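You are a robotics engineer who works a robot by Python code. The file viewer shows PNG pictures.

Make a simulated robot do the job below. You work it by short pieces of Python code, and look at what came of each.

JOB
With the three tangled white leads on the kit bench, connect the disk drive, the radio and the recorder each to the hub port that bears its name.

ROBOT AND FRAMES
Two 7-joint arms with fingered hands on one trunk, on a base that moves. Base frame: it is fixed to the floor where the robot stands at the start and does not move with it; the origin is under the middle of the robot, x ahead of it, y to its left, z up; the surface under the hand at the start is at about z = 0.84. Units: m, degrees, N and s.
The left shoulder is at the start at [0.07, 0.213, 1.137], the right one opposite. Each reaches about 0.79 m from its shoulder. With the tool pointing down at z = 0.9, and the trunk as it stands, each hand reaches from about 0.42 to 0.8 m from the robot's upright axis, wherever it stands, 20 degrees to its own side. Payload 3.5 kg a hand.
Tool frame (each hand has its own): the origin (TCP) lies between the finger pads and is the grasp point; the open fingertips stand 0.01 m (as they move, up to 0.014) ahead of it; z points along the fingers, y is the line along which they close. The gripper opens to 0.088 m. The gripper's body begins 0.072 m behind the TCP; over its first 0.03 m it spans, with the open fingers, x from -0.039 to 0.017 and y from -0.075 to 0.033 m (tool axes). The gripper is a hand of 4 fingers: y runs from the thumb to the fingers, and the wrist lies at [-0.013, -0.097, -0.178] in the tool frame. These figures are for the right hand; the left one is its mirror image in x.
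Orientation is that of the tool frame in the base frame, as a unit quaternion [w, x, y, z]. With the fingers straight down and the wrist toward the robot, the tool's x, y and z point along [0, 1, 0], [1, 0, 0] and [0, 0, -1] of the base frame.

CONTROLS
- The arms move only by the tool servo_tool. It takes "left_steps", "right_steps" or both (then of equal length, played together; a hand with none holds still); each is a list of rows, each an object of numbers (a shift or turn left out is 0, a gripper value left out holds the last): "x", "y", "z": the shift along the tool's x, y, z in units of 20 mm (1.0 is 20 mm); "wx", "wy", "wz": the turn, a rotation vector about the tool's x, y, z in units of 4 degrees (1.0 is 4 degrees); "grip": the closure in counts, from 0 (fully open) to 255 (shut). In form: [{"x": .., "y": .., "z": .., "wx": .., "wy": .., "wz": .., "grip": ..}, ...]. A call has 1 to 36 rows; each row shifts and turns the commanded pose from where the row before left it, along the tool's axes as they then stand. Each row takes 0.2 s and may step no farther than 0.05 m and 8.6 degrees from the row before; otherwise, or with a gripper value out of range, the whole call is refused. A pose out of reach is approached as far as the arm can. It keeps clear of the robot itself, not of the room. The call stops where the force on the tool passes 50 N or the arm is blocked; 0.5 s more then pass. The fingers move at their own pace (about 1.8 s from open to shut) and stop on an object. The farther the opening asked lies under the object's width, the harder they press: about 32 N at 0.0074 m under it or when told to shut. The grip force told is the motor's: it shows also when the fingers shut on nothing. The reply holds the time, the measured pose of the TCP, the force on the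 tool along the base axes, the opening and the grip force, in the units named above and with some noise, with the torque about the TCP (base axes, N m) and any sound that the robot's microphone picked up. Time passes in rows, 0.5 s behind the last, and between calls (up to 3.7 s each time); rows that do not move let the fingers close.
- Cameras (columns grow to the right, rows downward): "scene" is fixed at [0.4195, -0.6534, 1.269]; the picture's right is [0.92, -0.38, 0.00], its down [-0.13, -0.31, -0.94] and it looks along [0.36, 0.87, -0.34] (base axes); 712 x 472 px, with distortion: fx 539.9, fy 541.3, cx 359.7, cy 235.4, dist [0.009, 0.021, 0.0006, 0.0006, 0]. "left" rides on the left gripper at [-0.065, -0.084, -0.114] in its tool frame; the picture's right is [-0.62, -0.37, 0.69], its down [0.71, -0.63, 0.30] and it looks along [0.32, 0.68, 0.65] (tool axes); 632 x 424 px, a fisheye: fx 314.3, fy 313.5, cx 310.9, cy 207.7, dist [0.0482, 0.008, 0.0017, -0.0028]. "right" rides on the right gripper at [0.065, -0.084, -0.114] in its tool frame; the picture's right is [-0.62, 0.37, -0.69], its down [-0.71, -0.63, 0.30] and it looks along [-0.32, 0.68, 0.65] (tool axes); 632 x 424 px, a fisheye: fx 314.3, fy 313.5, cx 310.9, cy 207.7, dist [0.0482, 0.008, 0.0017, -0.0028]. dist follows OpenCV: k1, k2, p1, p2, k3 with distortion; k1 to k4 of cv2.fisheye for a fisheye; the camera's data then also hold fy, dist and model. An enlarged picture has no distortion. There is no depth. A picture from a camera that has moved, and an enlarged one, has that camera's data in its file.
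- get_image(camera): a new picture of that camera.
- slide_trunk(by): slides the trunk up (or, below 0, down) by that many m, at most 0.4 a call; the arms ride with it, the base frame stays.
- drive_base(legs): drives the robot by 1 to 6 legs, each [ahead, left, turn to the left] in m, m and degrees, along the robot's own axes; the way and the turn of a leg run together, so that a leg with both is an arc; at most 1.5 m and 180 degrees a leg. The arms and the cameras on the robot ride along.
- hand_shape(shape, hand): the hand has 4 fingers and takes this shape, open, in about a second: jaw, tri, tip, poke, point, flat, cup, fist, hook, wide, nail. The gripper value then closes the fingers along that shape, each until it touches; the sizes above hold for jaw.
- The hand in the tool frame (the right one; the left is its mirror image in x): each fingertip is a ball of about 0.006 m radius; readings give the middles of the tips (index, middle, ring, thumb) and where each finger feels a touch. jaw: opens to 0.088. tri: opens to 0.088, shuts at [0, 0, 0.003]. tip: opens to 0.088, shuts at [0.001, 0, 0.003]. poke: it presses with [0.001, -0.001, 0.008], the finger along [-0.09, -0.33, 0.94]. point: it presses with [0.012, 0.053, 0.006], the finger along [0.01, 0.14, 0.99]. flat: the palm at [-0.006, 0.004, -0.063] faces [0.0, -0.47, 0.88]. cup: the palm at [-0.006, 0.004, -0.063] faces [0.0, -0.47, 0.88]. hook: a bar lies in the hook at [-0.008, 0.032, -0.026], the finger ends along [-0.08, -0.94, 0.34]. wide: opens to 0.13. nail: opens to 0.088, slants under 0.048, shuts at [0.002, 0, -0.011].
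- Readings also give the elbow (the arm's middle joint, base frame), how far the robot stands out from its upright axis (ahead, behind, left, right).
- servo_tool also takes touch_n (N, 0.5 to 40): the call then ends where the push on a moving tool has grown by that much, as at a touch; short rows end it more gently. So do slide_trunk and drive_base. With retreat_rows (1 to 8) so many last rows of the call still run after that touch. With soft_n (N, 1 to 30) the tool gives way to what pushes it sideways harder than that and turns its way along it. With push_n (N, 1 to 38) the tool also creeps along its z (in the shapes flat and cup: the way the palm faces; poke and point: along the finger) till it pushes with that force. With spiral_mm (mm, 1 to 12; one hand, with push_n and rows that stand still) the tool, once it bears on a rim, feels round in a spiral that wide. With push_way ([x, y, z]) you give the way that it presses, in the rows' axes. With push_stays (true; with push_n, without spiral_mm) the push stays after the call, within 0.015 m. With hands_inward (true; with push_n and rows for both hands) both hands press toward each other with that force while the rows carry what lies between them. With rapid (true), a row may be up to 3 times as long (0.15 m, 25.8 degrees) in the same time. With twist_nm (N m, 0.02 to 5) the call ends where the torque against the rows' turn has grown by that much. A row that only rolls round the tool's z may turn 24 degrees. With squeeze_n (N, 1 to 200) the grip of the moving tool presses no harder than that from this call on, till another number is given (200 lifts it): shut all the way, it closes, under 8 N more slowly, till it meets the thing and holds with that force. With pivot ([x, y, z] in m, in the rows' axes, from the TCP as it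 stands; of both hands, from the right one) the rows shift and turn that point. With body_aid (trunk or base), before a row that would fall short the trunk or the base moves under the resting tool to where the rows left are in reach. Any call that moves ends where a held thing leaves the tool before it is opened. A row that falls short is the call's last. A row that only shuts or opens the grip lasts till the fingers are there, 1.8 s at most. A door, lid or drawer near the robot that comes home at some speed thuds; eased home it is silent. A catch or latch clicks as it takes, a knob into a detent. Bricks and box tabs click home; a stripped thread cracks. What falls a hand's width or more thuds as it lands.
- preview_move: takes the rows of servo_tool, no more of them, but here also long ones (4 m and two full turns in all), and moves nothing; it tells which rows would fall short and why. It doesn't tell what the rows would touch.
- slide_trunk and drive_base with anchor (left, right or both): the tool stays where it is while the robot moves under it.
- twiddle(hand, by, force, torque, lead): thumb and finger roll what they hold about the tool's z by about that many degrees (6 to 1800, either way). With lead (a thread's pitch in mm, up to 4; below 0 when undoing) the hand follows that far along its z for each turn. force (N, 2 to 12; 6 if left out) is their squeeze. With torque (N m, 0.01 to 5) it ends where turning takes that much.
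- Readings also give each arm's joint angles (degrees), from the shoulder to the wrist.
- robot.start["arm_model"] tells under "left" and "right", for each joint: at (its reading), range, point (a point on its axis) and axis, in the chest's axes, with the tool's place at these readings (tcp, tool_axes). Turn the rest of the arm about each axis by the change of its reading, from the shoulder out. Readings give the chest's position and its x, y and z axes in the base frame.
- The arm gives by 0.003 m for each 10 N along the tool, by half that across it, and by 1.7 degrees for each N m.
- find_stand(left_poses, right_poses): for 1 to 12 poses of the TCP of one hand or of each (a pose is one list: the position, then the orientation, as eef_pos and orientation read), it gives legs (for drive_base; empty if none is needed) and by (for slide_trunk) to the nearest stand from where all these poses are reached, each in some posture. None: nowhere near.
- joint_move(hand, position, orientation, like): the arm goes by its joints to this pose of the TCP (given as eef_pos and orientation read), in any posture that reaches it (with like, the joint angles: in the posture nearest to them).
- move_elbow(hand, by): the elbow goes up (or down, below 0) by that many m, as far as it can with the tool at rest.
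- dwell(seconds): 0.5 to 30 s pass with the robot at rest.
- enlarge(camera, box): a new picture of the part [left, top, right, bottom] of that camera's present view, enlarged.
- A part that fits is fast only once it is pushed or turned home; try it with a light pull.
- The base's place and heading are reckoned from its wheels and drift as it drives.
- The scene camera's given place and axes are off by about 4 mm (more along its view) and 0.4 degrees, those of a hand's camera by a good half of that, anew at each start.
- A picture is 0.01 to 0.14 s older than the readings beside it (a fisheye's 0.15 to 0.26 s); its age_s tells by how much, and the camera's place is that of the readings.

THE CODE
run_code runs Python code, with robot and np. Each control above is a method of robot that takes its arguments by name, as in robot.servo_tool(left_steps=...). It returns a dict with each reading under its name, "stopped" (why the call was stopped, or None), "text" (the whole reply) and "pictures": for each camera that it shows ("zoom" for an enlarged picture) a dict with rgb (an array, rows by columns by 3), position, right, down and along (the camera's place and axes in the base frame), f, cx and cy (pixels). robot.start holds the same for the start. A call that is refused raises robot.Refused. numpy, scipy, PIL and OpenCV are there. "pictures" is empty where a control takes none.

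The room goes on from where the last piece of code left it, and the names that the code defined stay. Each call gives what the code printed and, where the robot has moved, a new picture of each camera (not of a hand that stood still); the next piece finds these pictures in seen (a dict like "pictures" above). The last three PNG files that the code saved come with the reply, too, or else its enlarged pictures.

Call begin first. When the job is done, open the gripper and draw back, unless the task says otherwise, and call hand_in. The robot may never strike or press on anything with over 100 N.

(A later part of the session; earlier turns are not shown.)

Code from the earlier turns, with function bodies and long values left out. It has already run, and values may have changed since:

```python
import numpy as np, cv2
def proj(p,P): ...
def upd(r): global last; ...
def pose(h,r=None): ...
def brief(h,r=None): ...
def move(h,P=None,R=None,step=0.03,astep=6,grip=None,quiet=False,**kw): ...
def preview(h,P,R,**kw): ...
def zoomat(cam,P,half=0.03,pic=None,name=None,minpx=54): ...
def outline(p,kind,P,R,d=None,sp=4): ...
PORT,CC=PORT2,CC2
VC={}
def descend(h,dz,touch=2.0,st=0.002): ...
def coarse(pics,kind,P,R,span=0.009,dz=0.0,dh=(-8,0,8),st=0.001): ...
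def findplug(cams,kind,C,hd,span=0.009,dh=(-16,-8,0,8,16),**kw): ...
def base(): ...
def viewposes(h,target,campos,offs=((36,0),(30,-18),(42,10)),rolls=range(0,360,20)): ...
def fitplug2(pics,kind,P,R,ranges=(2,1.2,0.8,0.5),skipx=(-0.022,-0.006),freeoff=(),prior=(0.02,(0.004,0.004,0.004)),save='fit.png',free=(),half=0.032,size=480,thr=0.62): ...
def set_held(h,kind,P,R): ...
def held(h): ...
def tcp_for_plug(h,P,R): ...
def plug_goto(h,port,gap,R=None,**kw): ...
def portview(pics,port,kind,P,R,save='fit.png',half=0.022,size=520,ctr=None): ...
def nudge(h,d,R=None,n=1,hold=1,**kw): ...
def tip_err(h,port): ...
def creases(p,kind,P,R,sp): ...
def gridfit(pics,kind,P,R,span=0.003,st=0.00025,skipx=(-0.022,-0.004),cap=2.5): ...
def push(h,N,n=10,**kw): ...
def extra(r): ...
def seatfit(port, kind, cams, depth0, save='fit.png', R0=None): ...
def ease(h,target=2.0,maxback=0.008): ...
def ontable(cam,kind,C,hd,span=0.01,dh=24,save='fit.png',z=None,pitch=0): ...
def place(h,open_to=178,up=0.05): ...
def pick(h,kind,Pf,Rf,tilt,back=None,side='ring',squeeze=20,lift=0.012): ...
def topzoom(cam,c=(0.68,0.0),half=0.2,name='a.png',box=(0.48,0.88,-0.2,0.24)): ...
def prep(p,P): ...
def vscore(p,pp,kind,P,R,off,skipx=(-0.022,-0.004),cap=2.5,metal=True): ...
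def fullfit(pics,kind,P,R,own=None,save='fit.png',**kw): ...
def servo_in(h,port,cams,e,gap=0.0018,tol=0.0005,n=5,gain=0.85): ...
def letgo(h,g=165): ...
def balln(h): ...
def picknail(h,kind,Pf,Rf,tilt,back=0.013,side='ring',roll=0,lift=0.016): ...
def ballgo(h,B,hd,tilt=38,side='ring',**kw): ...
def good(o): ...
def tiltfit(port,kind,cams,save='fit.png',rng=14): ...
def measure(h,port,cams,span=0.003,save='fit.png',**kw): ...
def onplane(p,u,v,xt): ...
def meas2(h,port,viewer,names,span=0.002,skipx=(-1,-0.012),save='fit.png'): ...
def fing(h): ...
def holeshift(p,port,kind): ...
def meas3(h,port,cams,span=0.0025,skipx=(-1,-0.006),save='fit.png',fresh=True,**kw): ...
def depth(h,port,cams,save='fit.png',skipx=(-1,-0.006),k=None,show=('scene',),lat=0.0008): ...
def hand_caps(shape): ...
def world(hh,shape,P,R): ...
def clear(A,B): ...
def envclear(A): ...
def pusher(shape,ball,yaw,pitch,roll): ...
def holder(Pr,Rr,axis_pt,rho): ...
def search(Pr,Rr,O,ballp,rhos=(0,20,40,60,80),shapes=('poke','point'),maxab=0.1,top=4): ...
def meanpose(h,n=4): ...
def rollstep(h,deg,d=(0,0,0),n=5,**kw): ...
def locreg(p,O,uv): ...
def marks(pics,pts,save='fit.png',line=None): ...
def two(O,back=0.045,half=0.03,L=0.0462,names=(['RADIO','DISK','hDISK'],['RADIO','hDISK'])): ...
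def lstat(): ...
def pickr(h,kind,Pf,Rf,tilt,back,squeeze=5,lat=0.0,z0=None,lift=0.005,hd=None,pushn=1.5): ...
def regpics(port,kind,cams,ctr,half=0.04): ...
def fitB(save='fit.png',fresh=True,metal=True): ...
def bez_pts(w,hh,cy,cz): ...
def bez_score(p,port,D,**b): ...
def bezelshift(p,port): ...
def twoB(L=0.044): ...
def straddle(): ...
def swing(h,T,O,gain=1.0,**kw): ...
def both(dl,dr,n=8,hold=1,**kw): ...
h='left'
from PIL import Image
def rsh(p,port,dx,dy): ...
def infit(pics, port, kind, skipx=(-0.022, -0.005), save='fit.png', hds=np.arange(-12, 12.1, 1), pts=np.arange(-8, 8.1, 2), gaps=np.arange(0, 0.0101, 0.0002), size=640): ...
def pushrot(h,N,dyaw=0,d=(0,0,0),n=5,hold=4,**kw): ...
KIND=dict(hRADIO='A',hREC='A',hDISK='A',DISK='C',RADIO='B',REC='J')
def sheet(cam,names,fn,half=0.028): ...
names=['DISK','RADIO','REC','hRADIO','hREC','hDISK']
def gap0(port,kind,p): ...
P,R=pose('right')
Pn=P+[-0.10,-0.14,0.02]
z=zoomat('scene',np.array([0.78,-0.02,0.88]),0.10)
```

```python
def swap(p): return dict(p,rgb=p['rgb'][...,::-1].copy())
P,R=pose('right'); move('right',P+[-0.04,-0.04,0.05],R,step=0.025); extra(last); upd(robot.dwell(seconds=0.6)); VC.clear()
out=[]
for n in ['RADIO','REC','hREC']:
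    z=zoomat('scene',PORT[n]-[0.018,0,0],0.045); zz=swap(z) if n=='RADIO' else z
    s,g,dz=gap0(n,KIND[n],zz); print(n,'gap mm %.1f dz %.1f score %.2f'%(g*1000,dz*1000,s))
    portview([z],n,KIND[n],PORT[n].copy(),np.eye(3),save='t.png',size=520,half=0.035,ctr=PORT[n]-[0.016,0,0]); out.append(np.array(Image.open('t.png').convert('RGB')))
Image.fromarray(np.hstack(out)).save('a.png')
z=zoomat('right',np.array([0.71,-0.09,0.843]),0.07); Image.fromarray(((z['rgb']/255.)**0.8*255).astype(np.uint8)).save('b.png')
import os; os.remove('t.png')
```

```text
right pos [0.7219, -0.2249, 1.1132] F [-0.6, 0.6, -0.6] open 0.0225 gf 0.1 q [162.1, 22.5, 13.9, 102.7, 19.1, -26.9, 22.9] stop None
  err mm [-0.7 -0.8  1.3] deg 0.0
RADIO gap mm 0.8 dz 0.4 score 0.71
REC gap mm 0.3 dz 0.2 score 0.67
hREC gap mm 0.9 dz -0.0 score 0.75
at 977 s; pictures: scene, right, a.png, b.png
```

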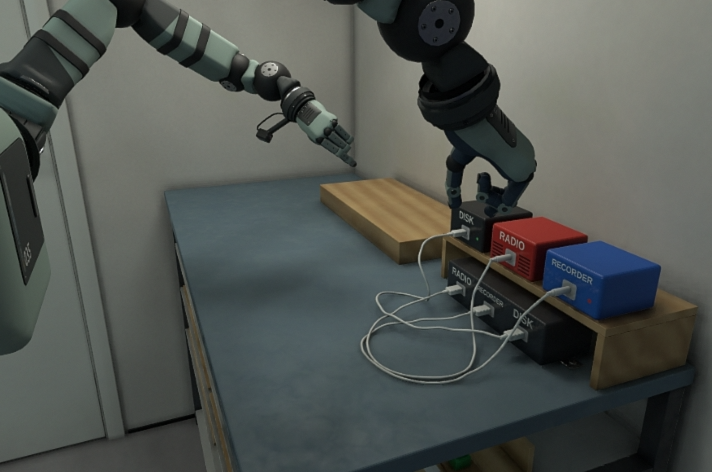

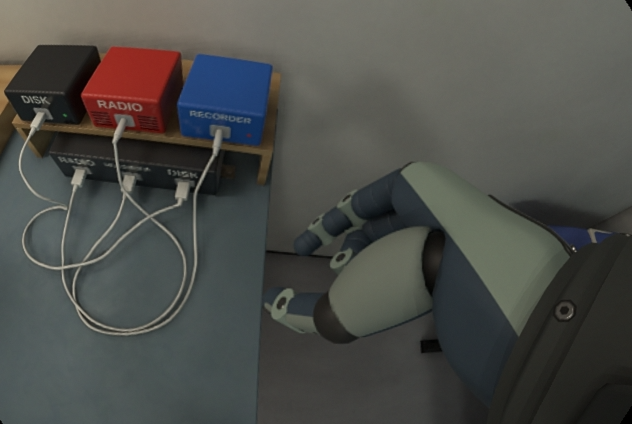

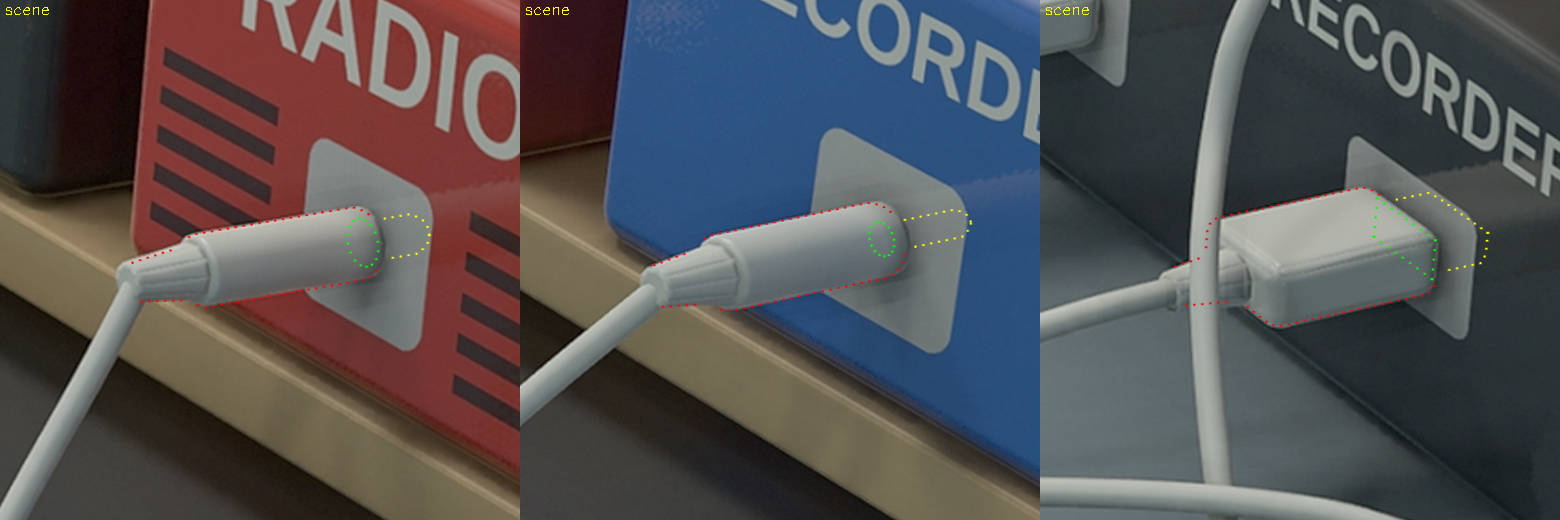

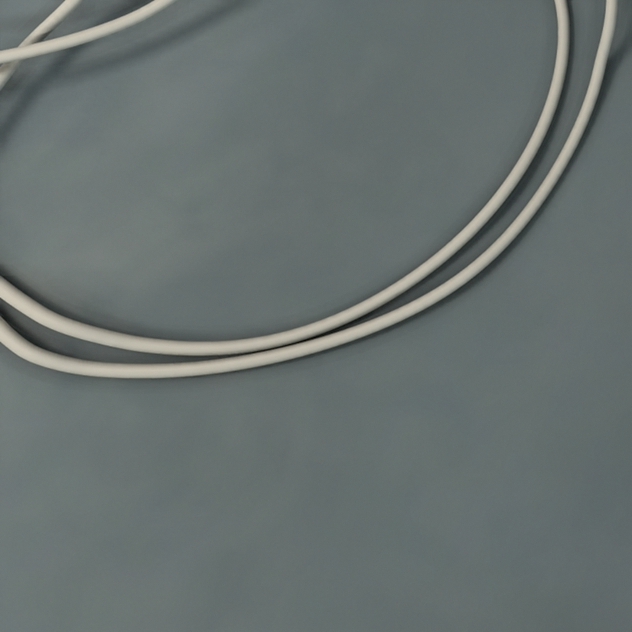

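```python
P,R=pose('left'); print(preview('left',P+[-0.08,0.08,0.0],R)); move('left',P+[-0.08,0.08,0.0],R,step=0.025); extra(last)
P,R=pose('right'); print(preview('right',P+[-0.03,-0.06,0.0],R)); move('right',P+[-0.03,-0.06,0.0],R,step=0.025); extra(last)
upd(robot.servo_tool(left_steps=[{'grip':0},{},{}],right_steps=[{'grip':0},{},{}])); extra(last)
upd(robot.dwell(seconds=5)); extra(last); brief('left'); brief('right'); VC.clear()
for n in names:
    z=zoomat('scene',PORT[n]-[0.018,0,0],0.045); s,g,dz=gap0(n,KIND[n],swap(z) if n=='RADIO' else z); print(n,'gap mm %.1f score %.2f'%(g*1000,s))
z=zoomat('scene',np.array([0.87,-0.03,0.91]),0.15); Image.fromarray(cv2.resize(((z['rgb']/255.)**0.8*255).astype(np.uint8),None,fx=2,fy=2,interpolation=cv2.INTER_CUBIC)).save('a.png')
Image.fromarray(robot.start['pictures']['scene']['rgb']).save('b.png')
```

```text
every row is in reach
left fingertips at the last pose, as now bent (base frame): [[0.682, 0.282, 1.067], [0.66, 0.312, 1.101], [0.666, 0.315, 1.116], [0.687, 0.324, 1.065]]
left pos [0.6825, 0.3051, 1.0703] F [0.7, -0.2, -0.1] open 0.031 gf 0.1 q [159.7, 35.8, -26.4, 99.6, -50.9, -37.6, -116.7] stop None
  err mm [-0.2  3.2  3.6] deg 0.19
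every row is in reach
right fingertips at the last pose, as now bent (base frame): [[0.709, -0.291, 1.104], [0.685, -0.31, 1.143], [0.677, -0.322, 1.144], [0.677, -0.277, 1.114]]
right pos [0.6931, -0.2843, 1.1115] F [0.8, 0.0, 0.5] open 0.0225 gf 0.1 q [169.0, 28.8, 5.7, 106.7, 19.0, -27.9, 15.1] stop None
  err mm [ 1.1 -0.4 -1.3] deg 0.11
left pos [0.683, 0.3048, 1.0679] F [-0.1, -0.3, -1.0] open 0.0792 gf 0.0 q [159.6, 35.8, -26.4, 99.4, -50.9, -37.7, -116.6] stop None
right pos [0.6931, -0.2838, 1.1114] F [0.7, 0.5, 0.9] open 0.0822 gf 0.1 q [169.1, 28.8, 5.8, 106.7, 19.1, -28.0, 15.1] stop None
DISK gap mm 0.2 score 0.65
RADIO gap mm 0.8 score 0.71
REC gap mm 0.3 score 0.68
hRADIO gap mm 0.1 score 0.88
hREC gap mm 0.9 score 0.75
hDISK gap mm 0.4 score 0.78
at 993 s; pictures: scene, right, left, a.png, b.png
```

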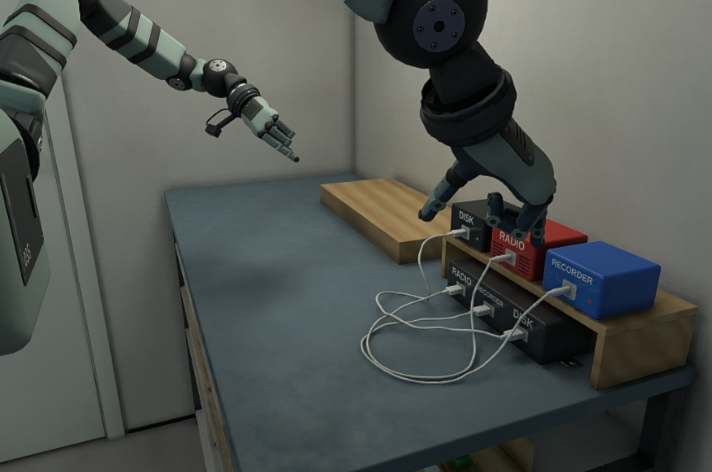

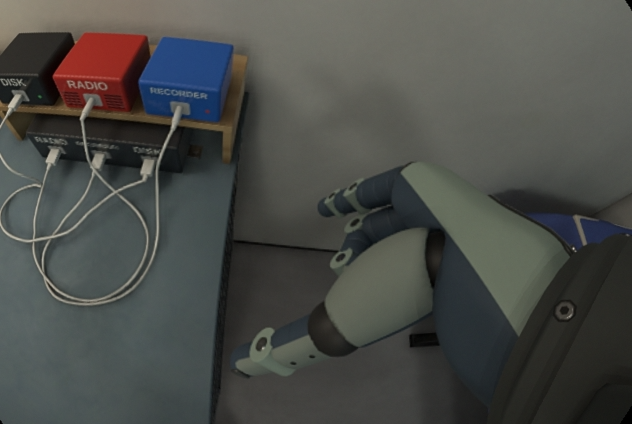

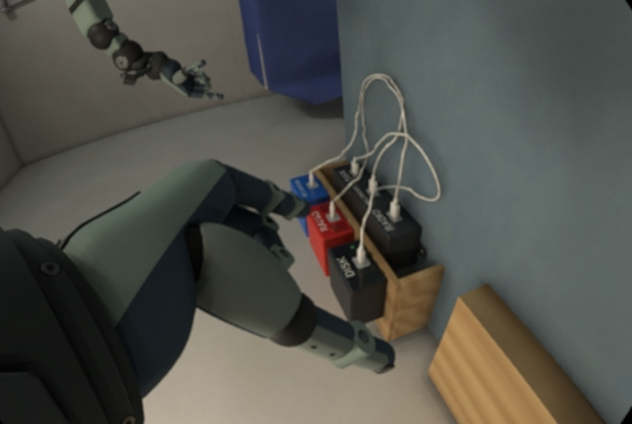

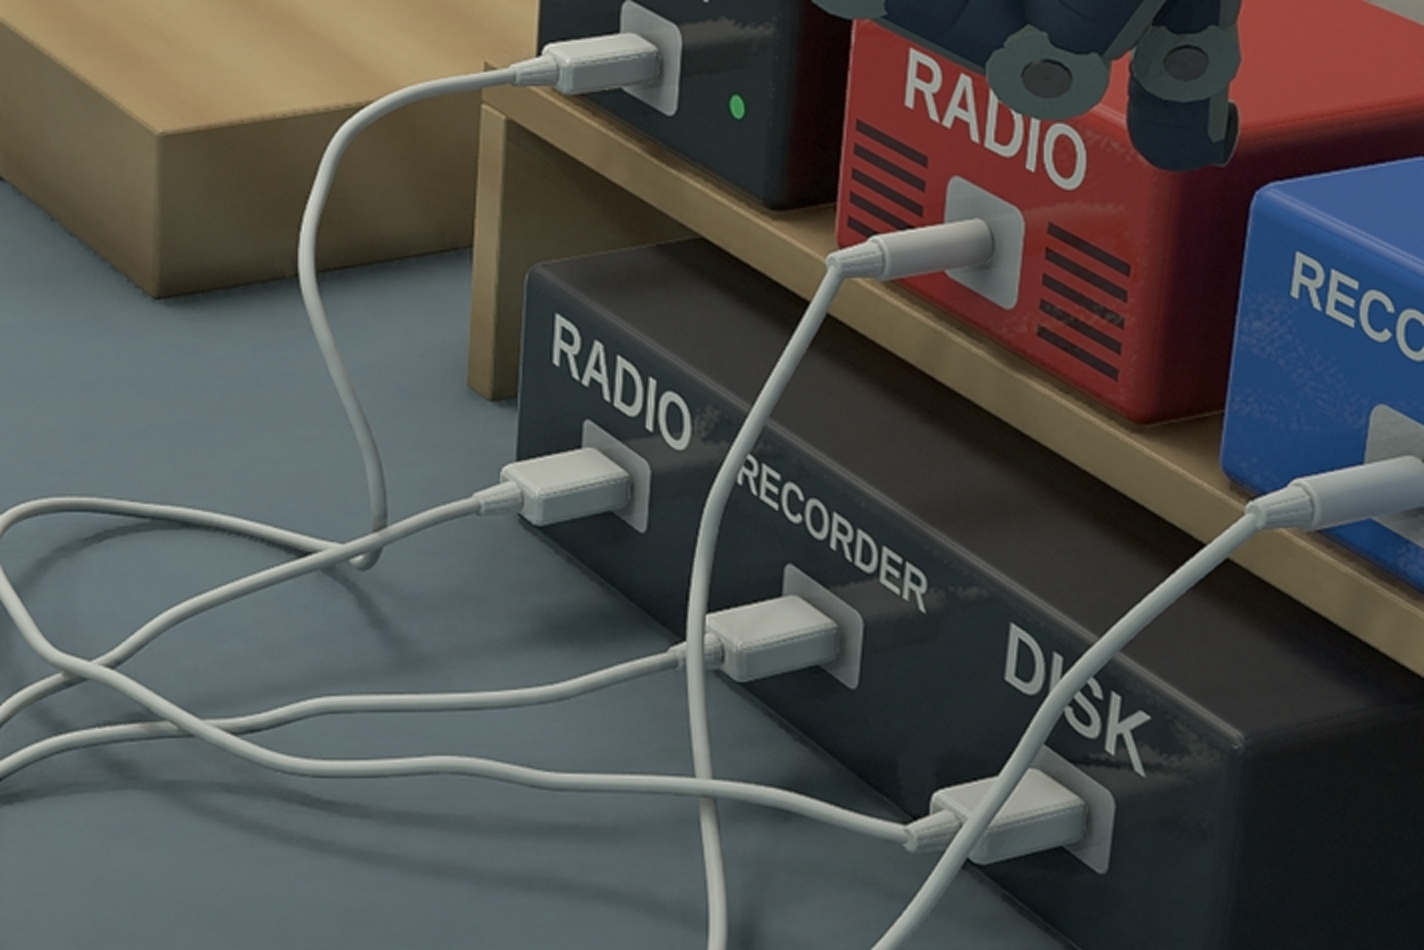

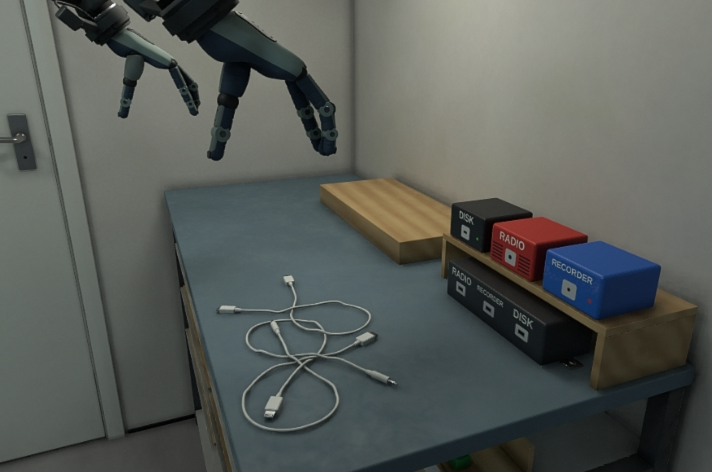

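Request:
hand_in()

```text
Handed in.
```

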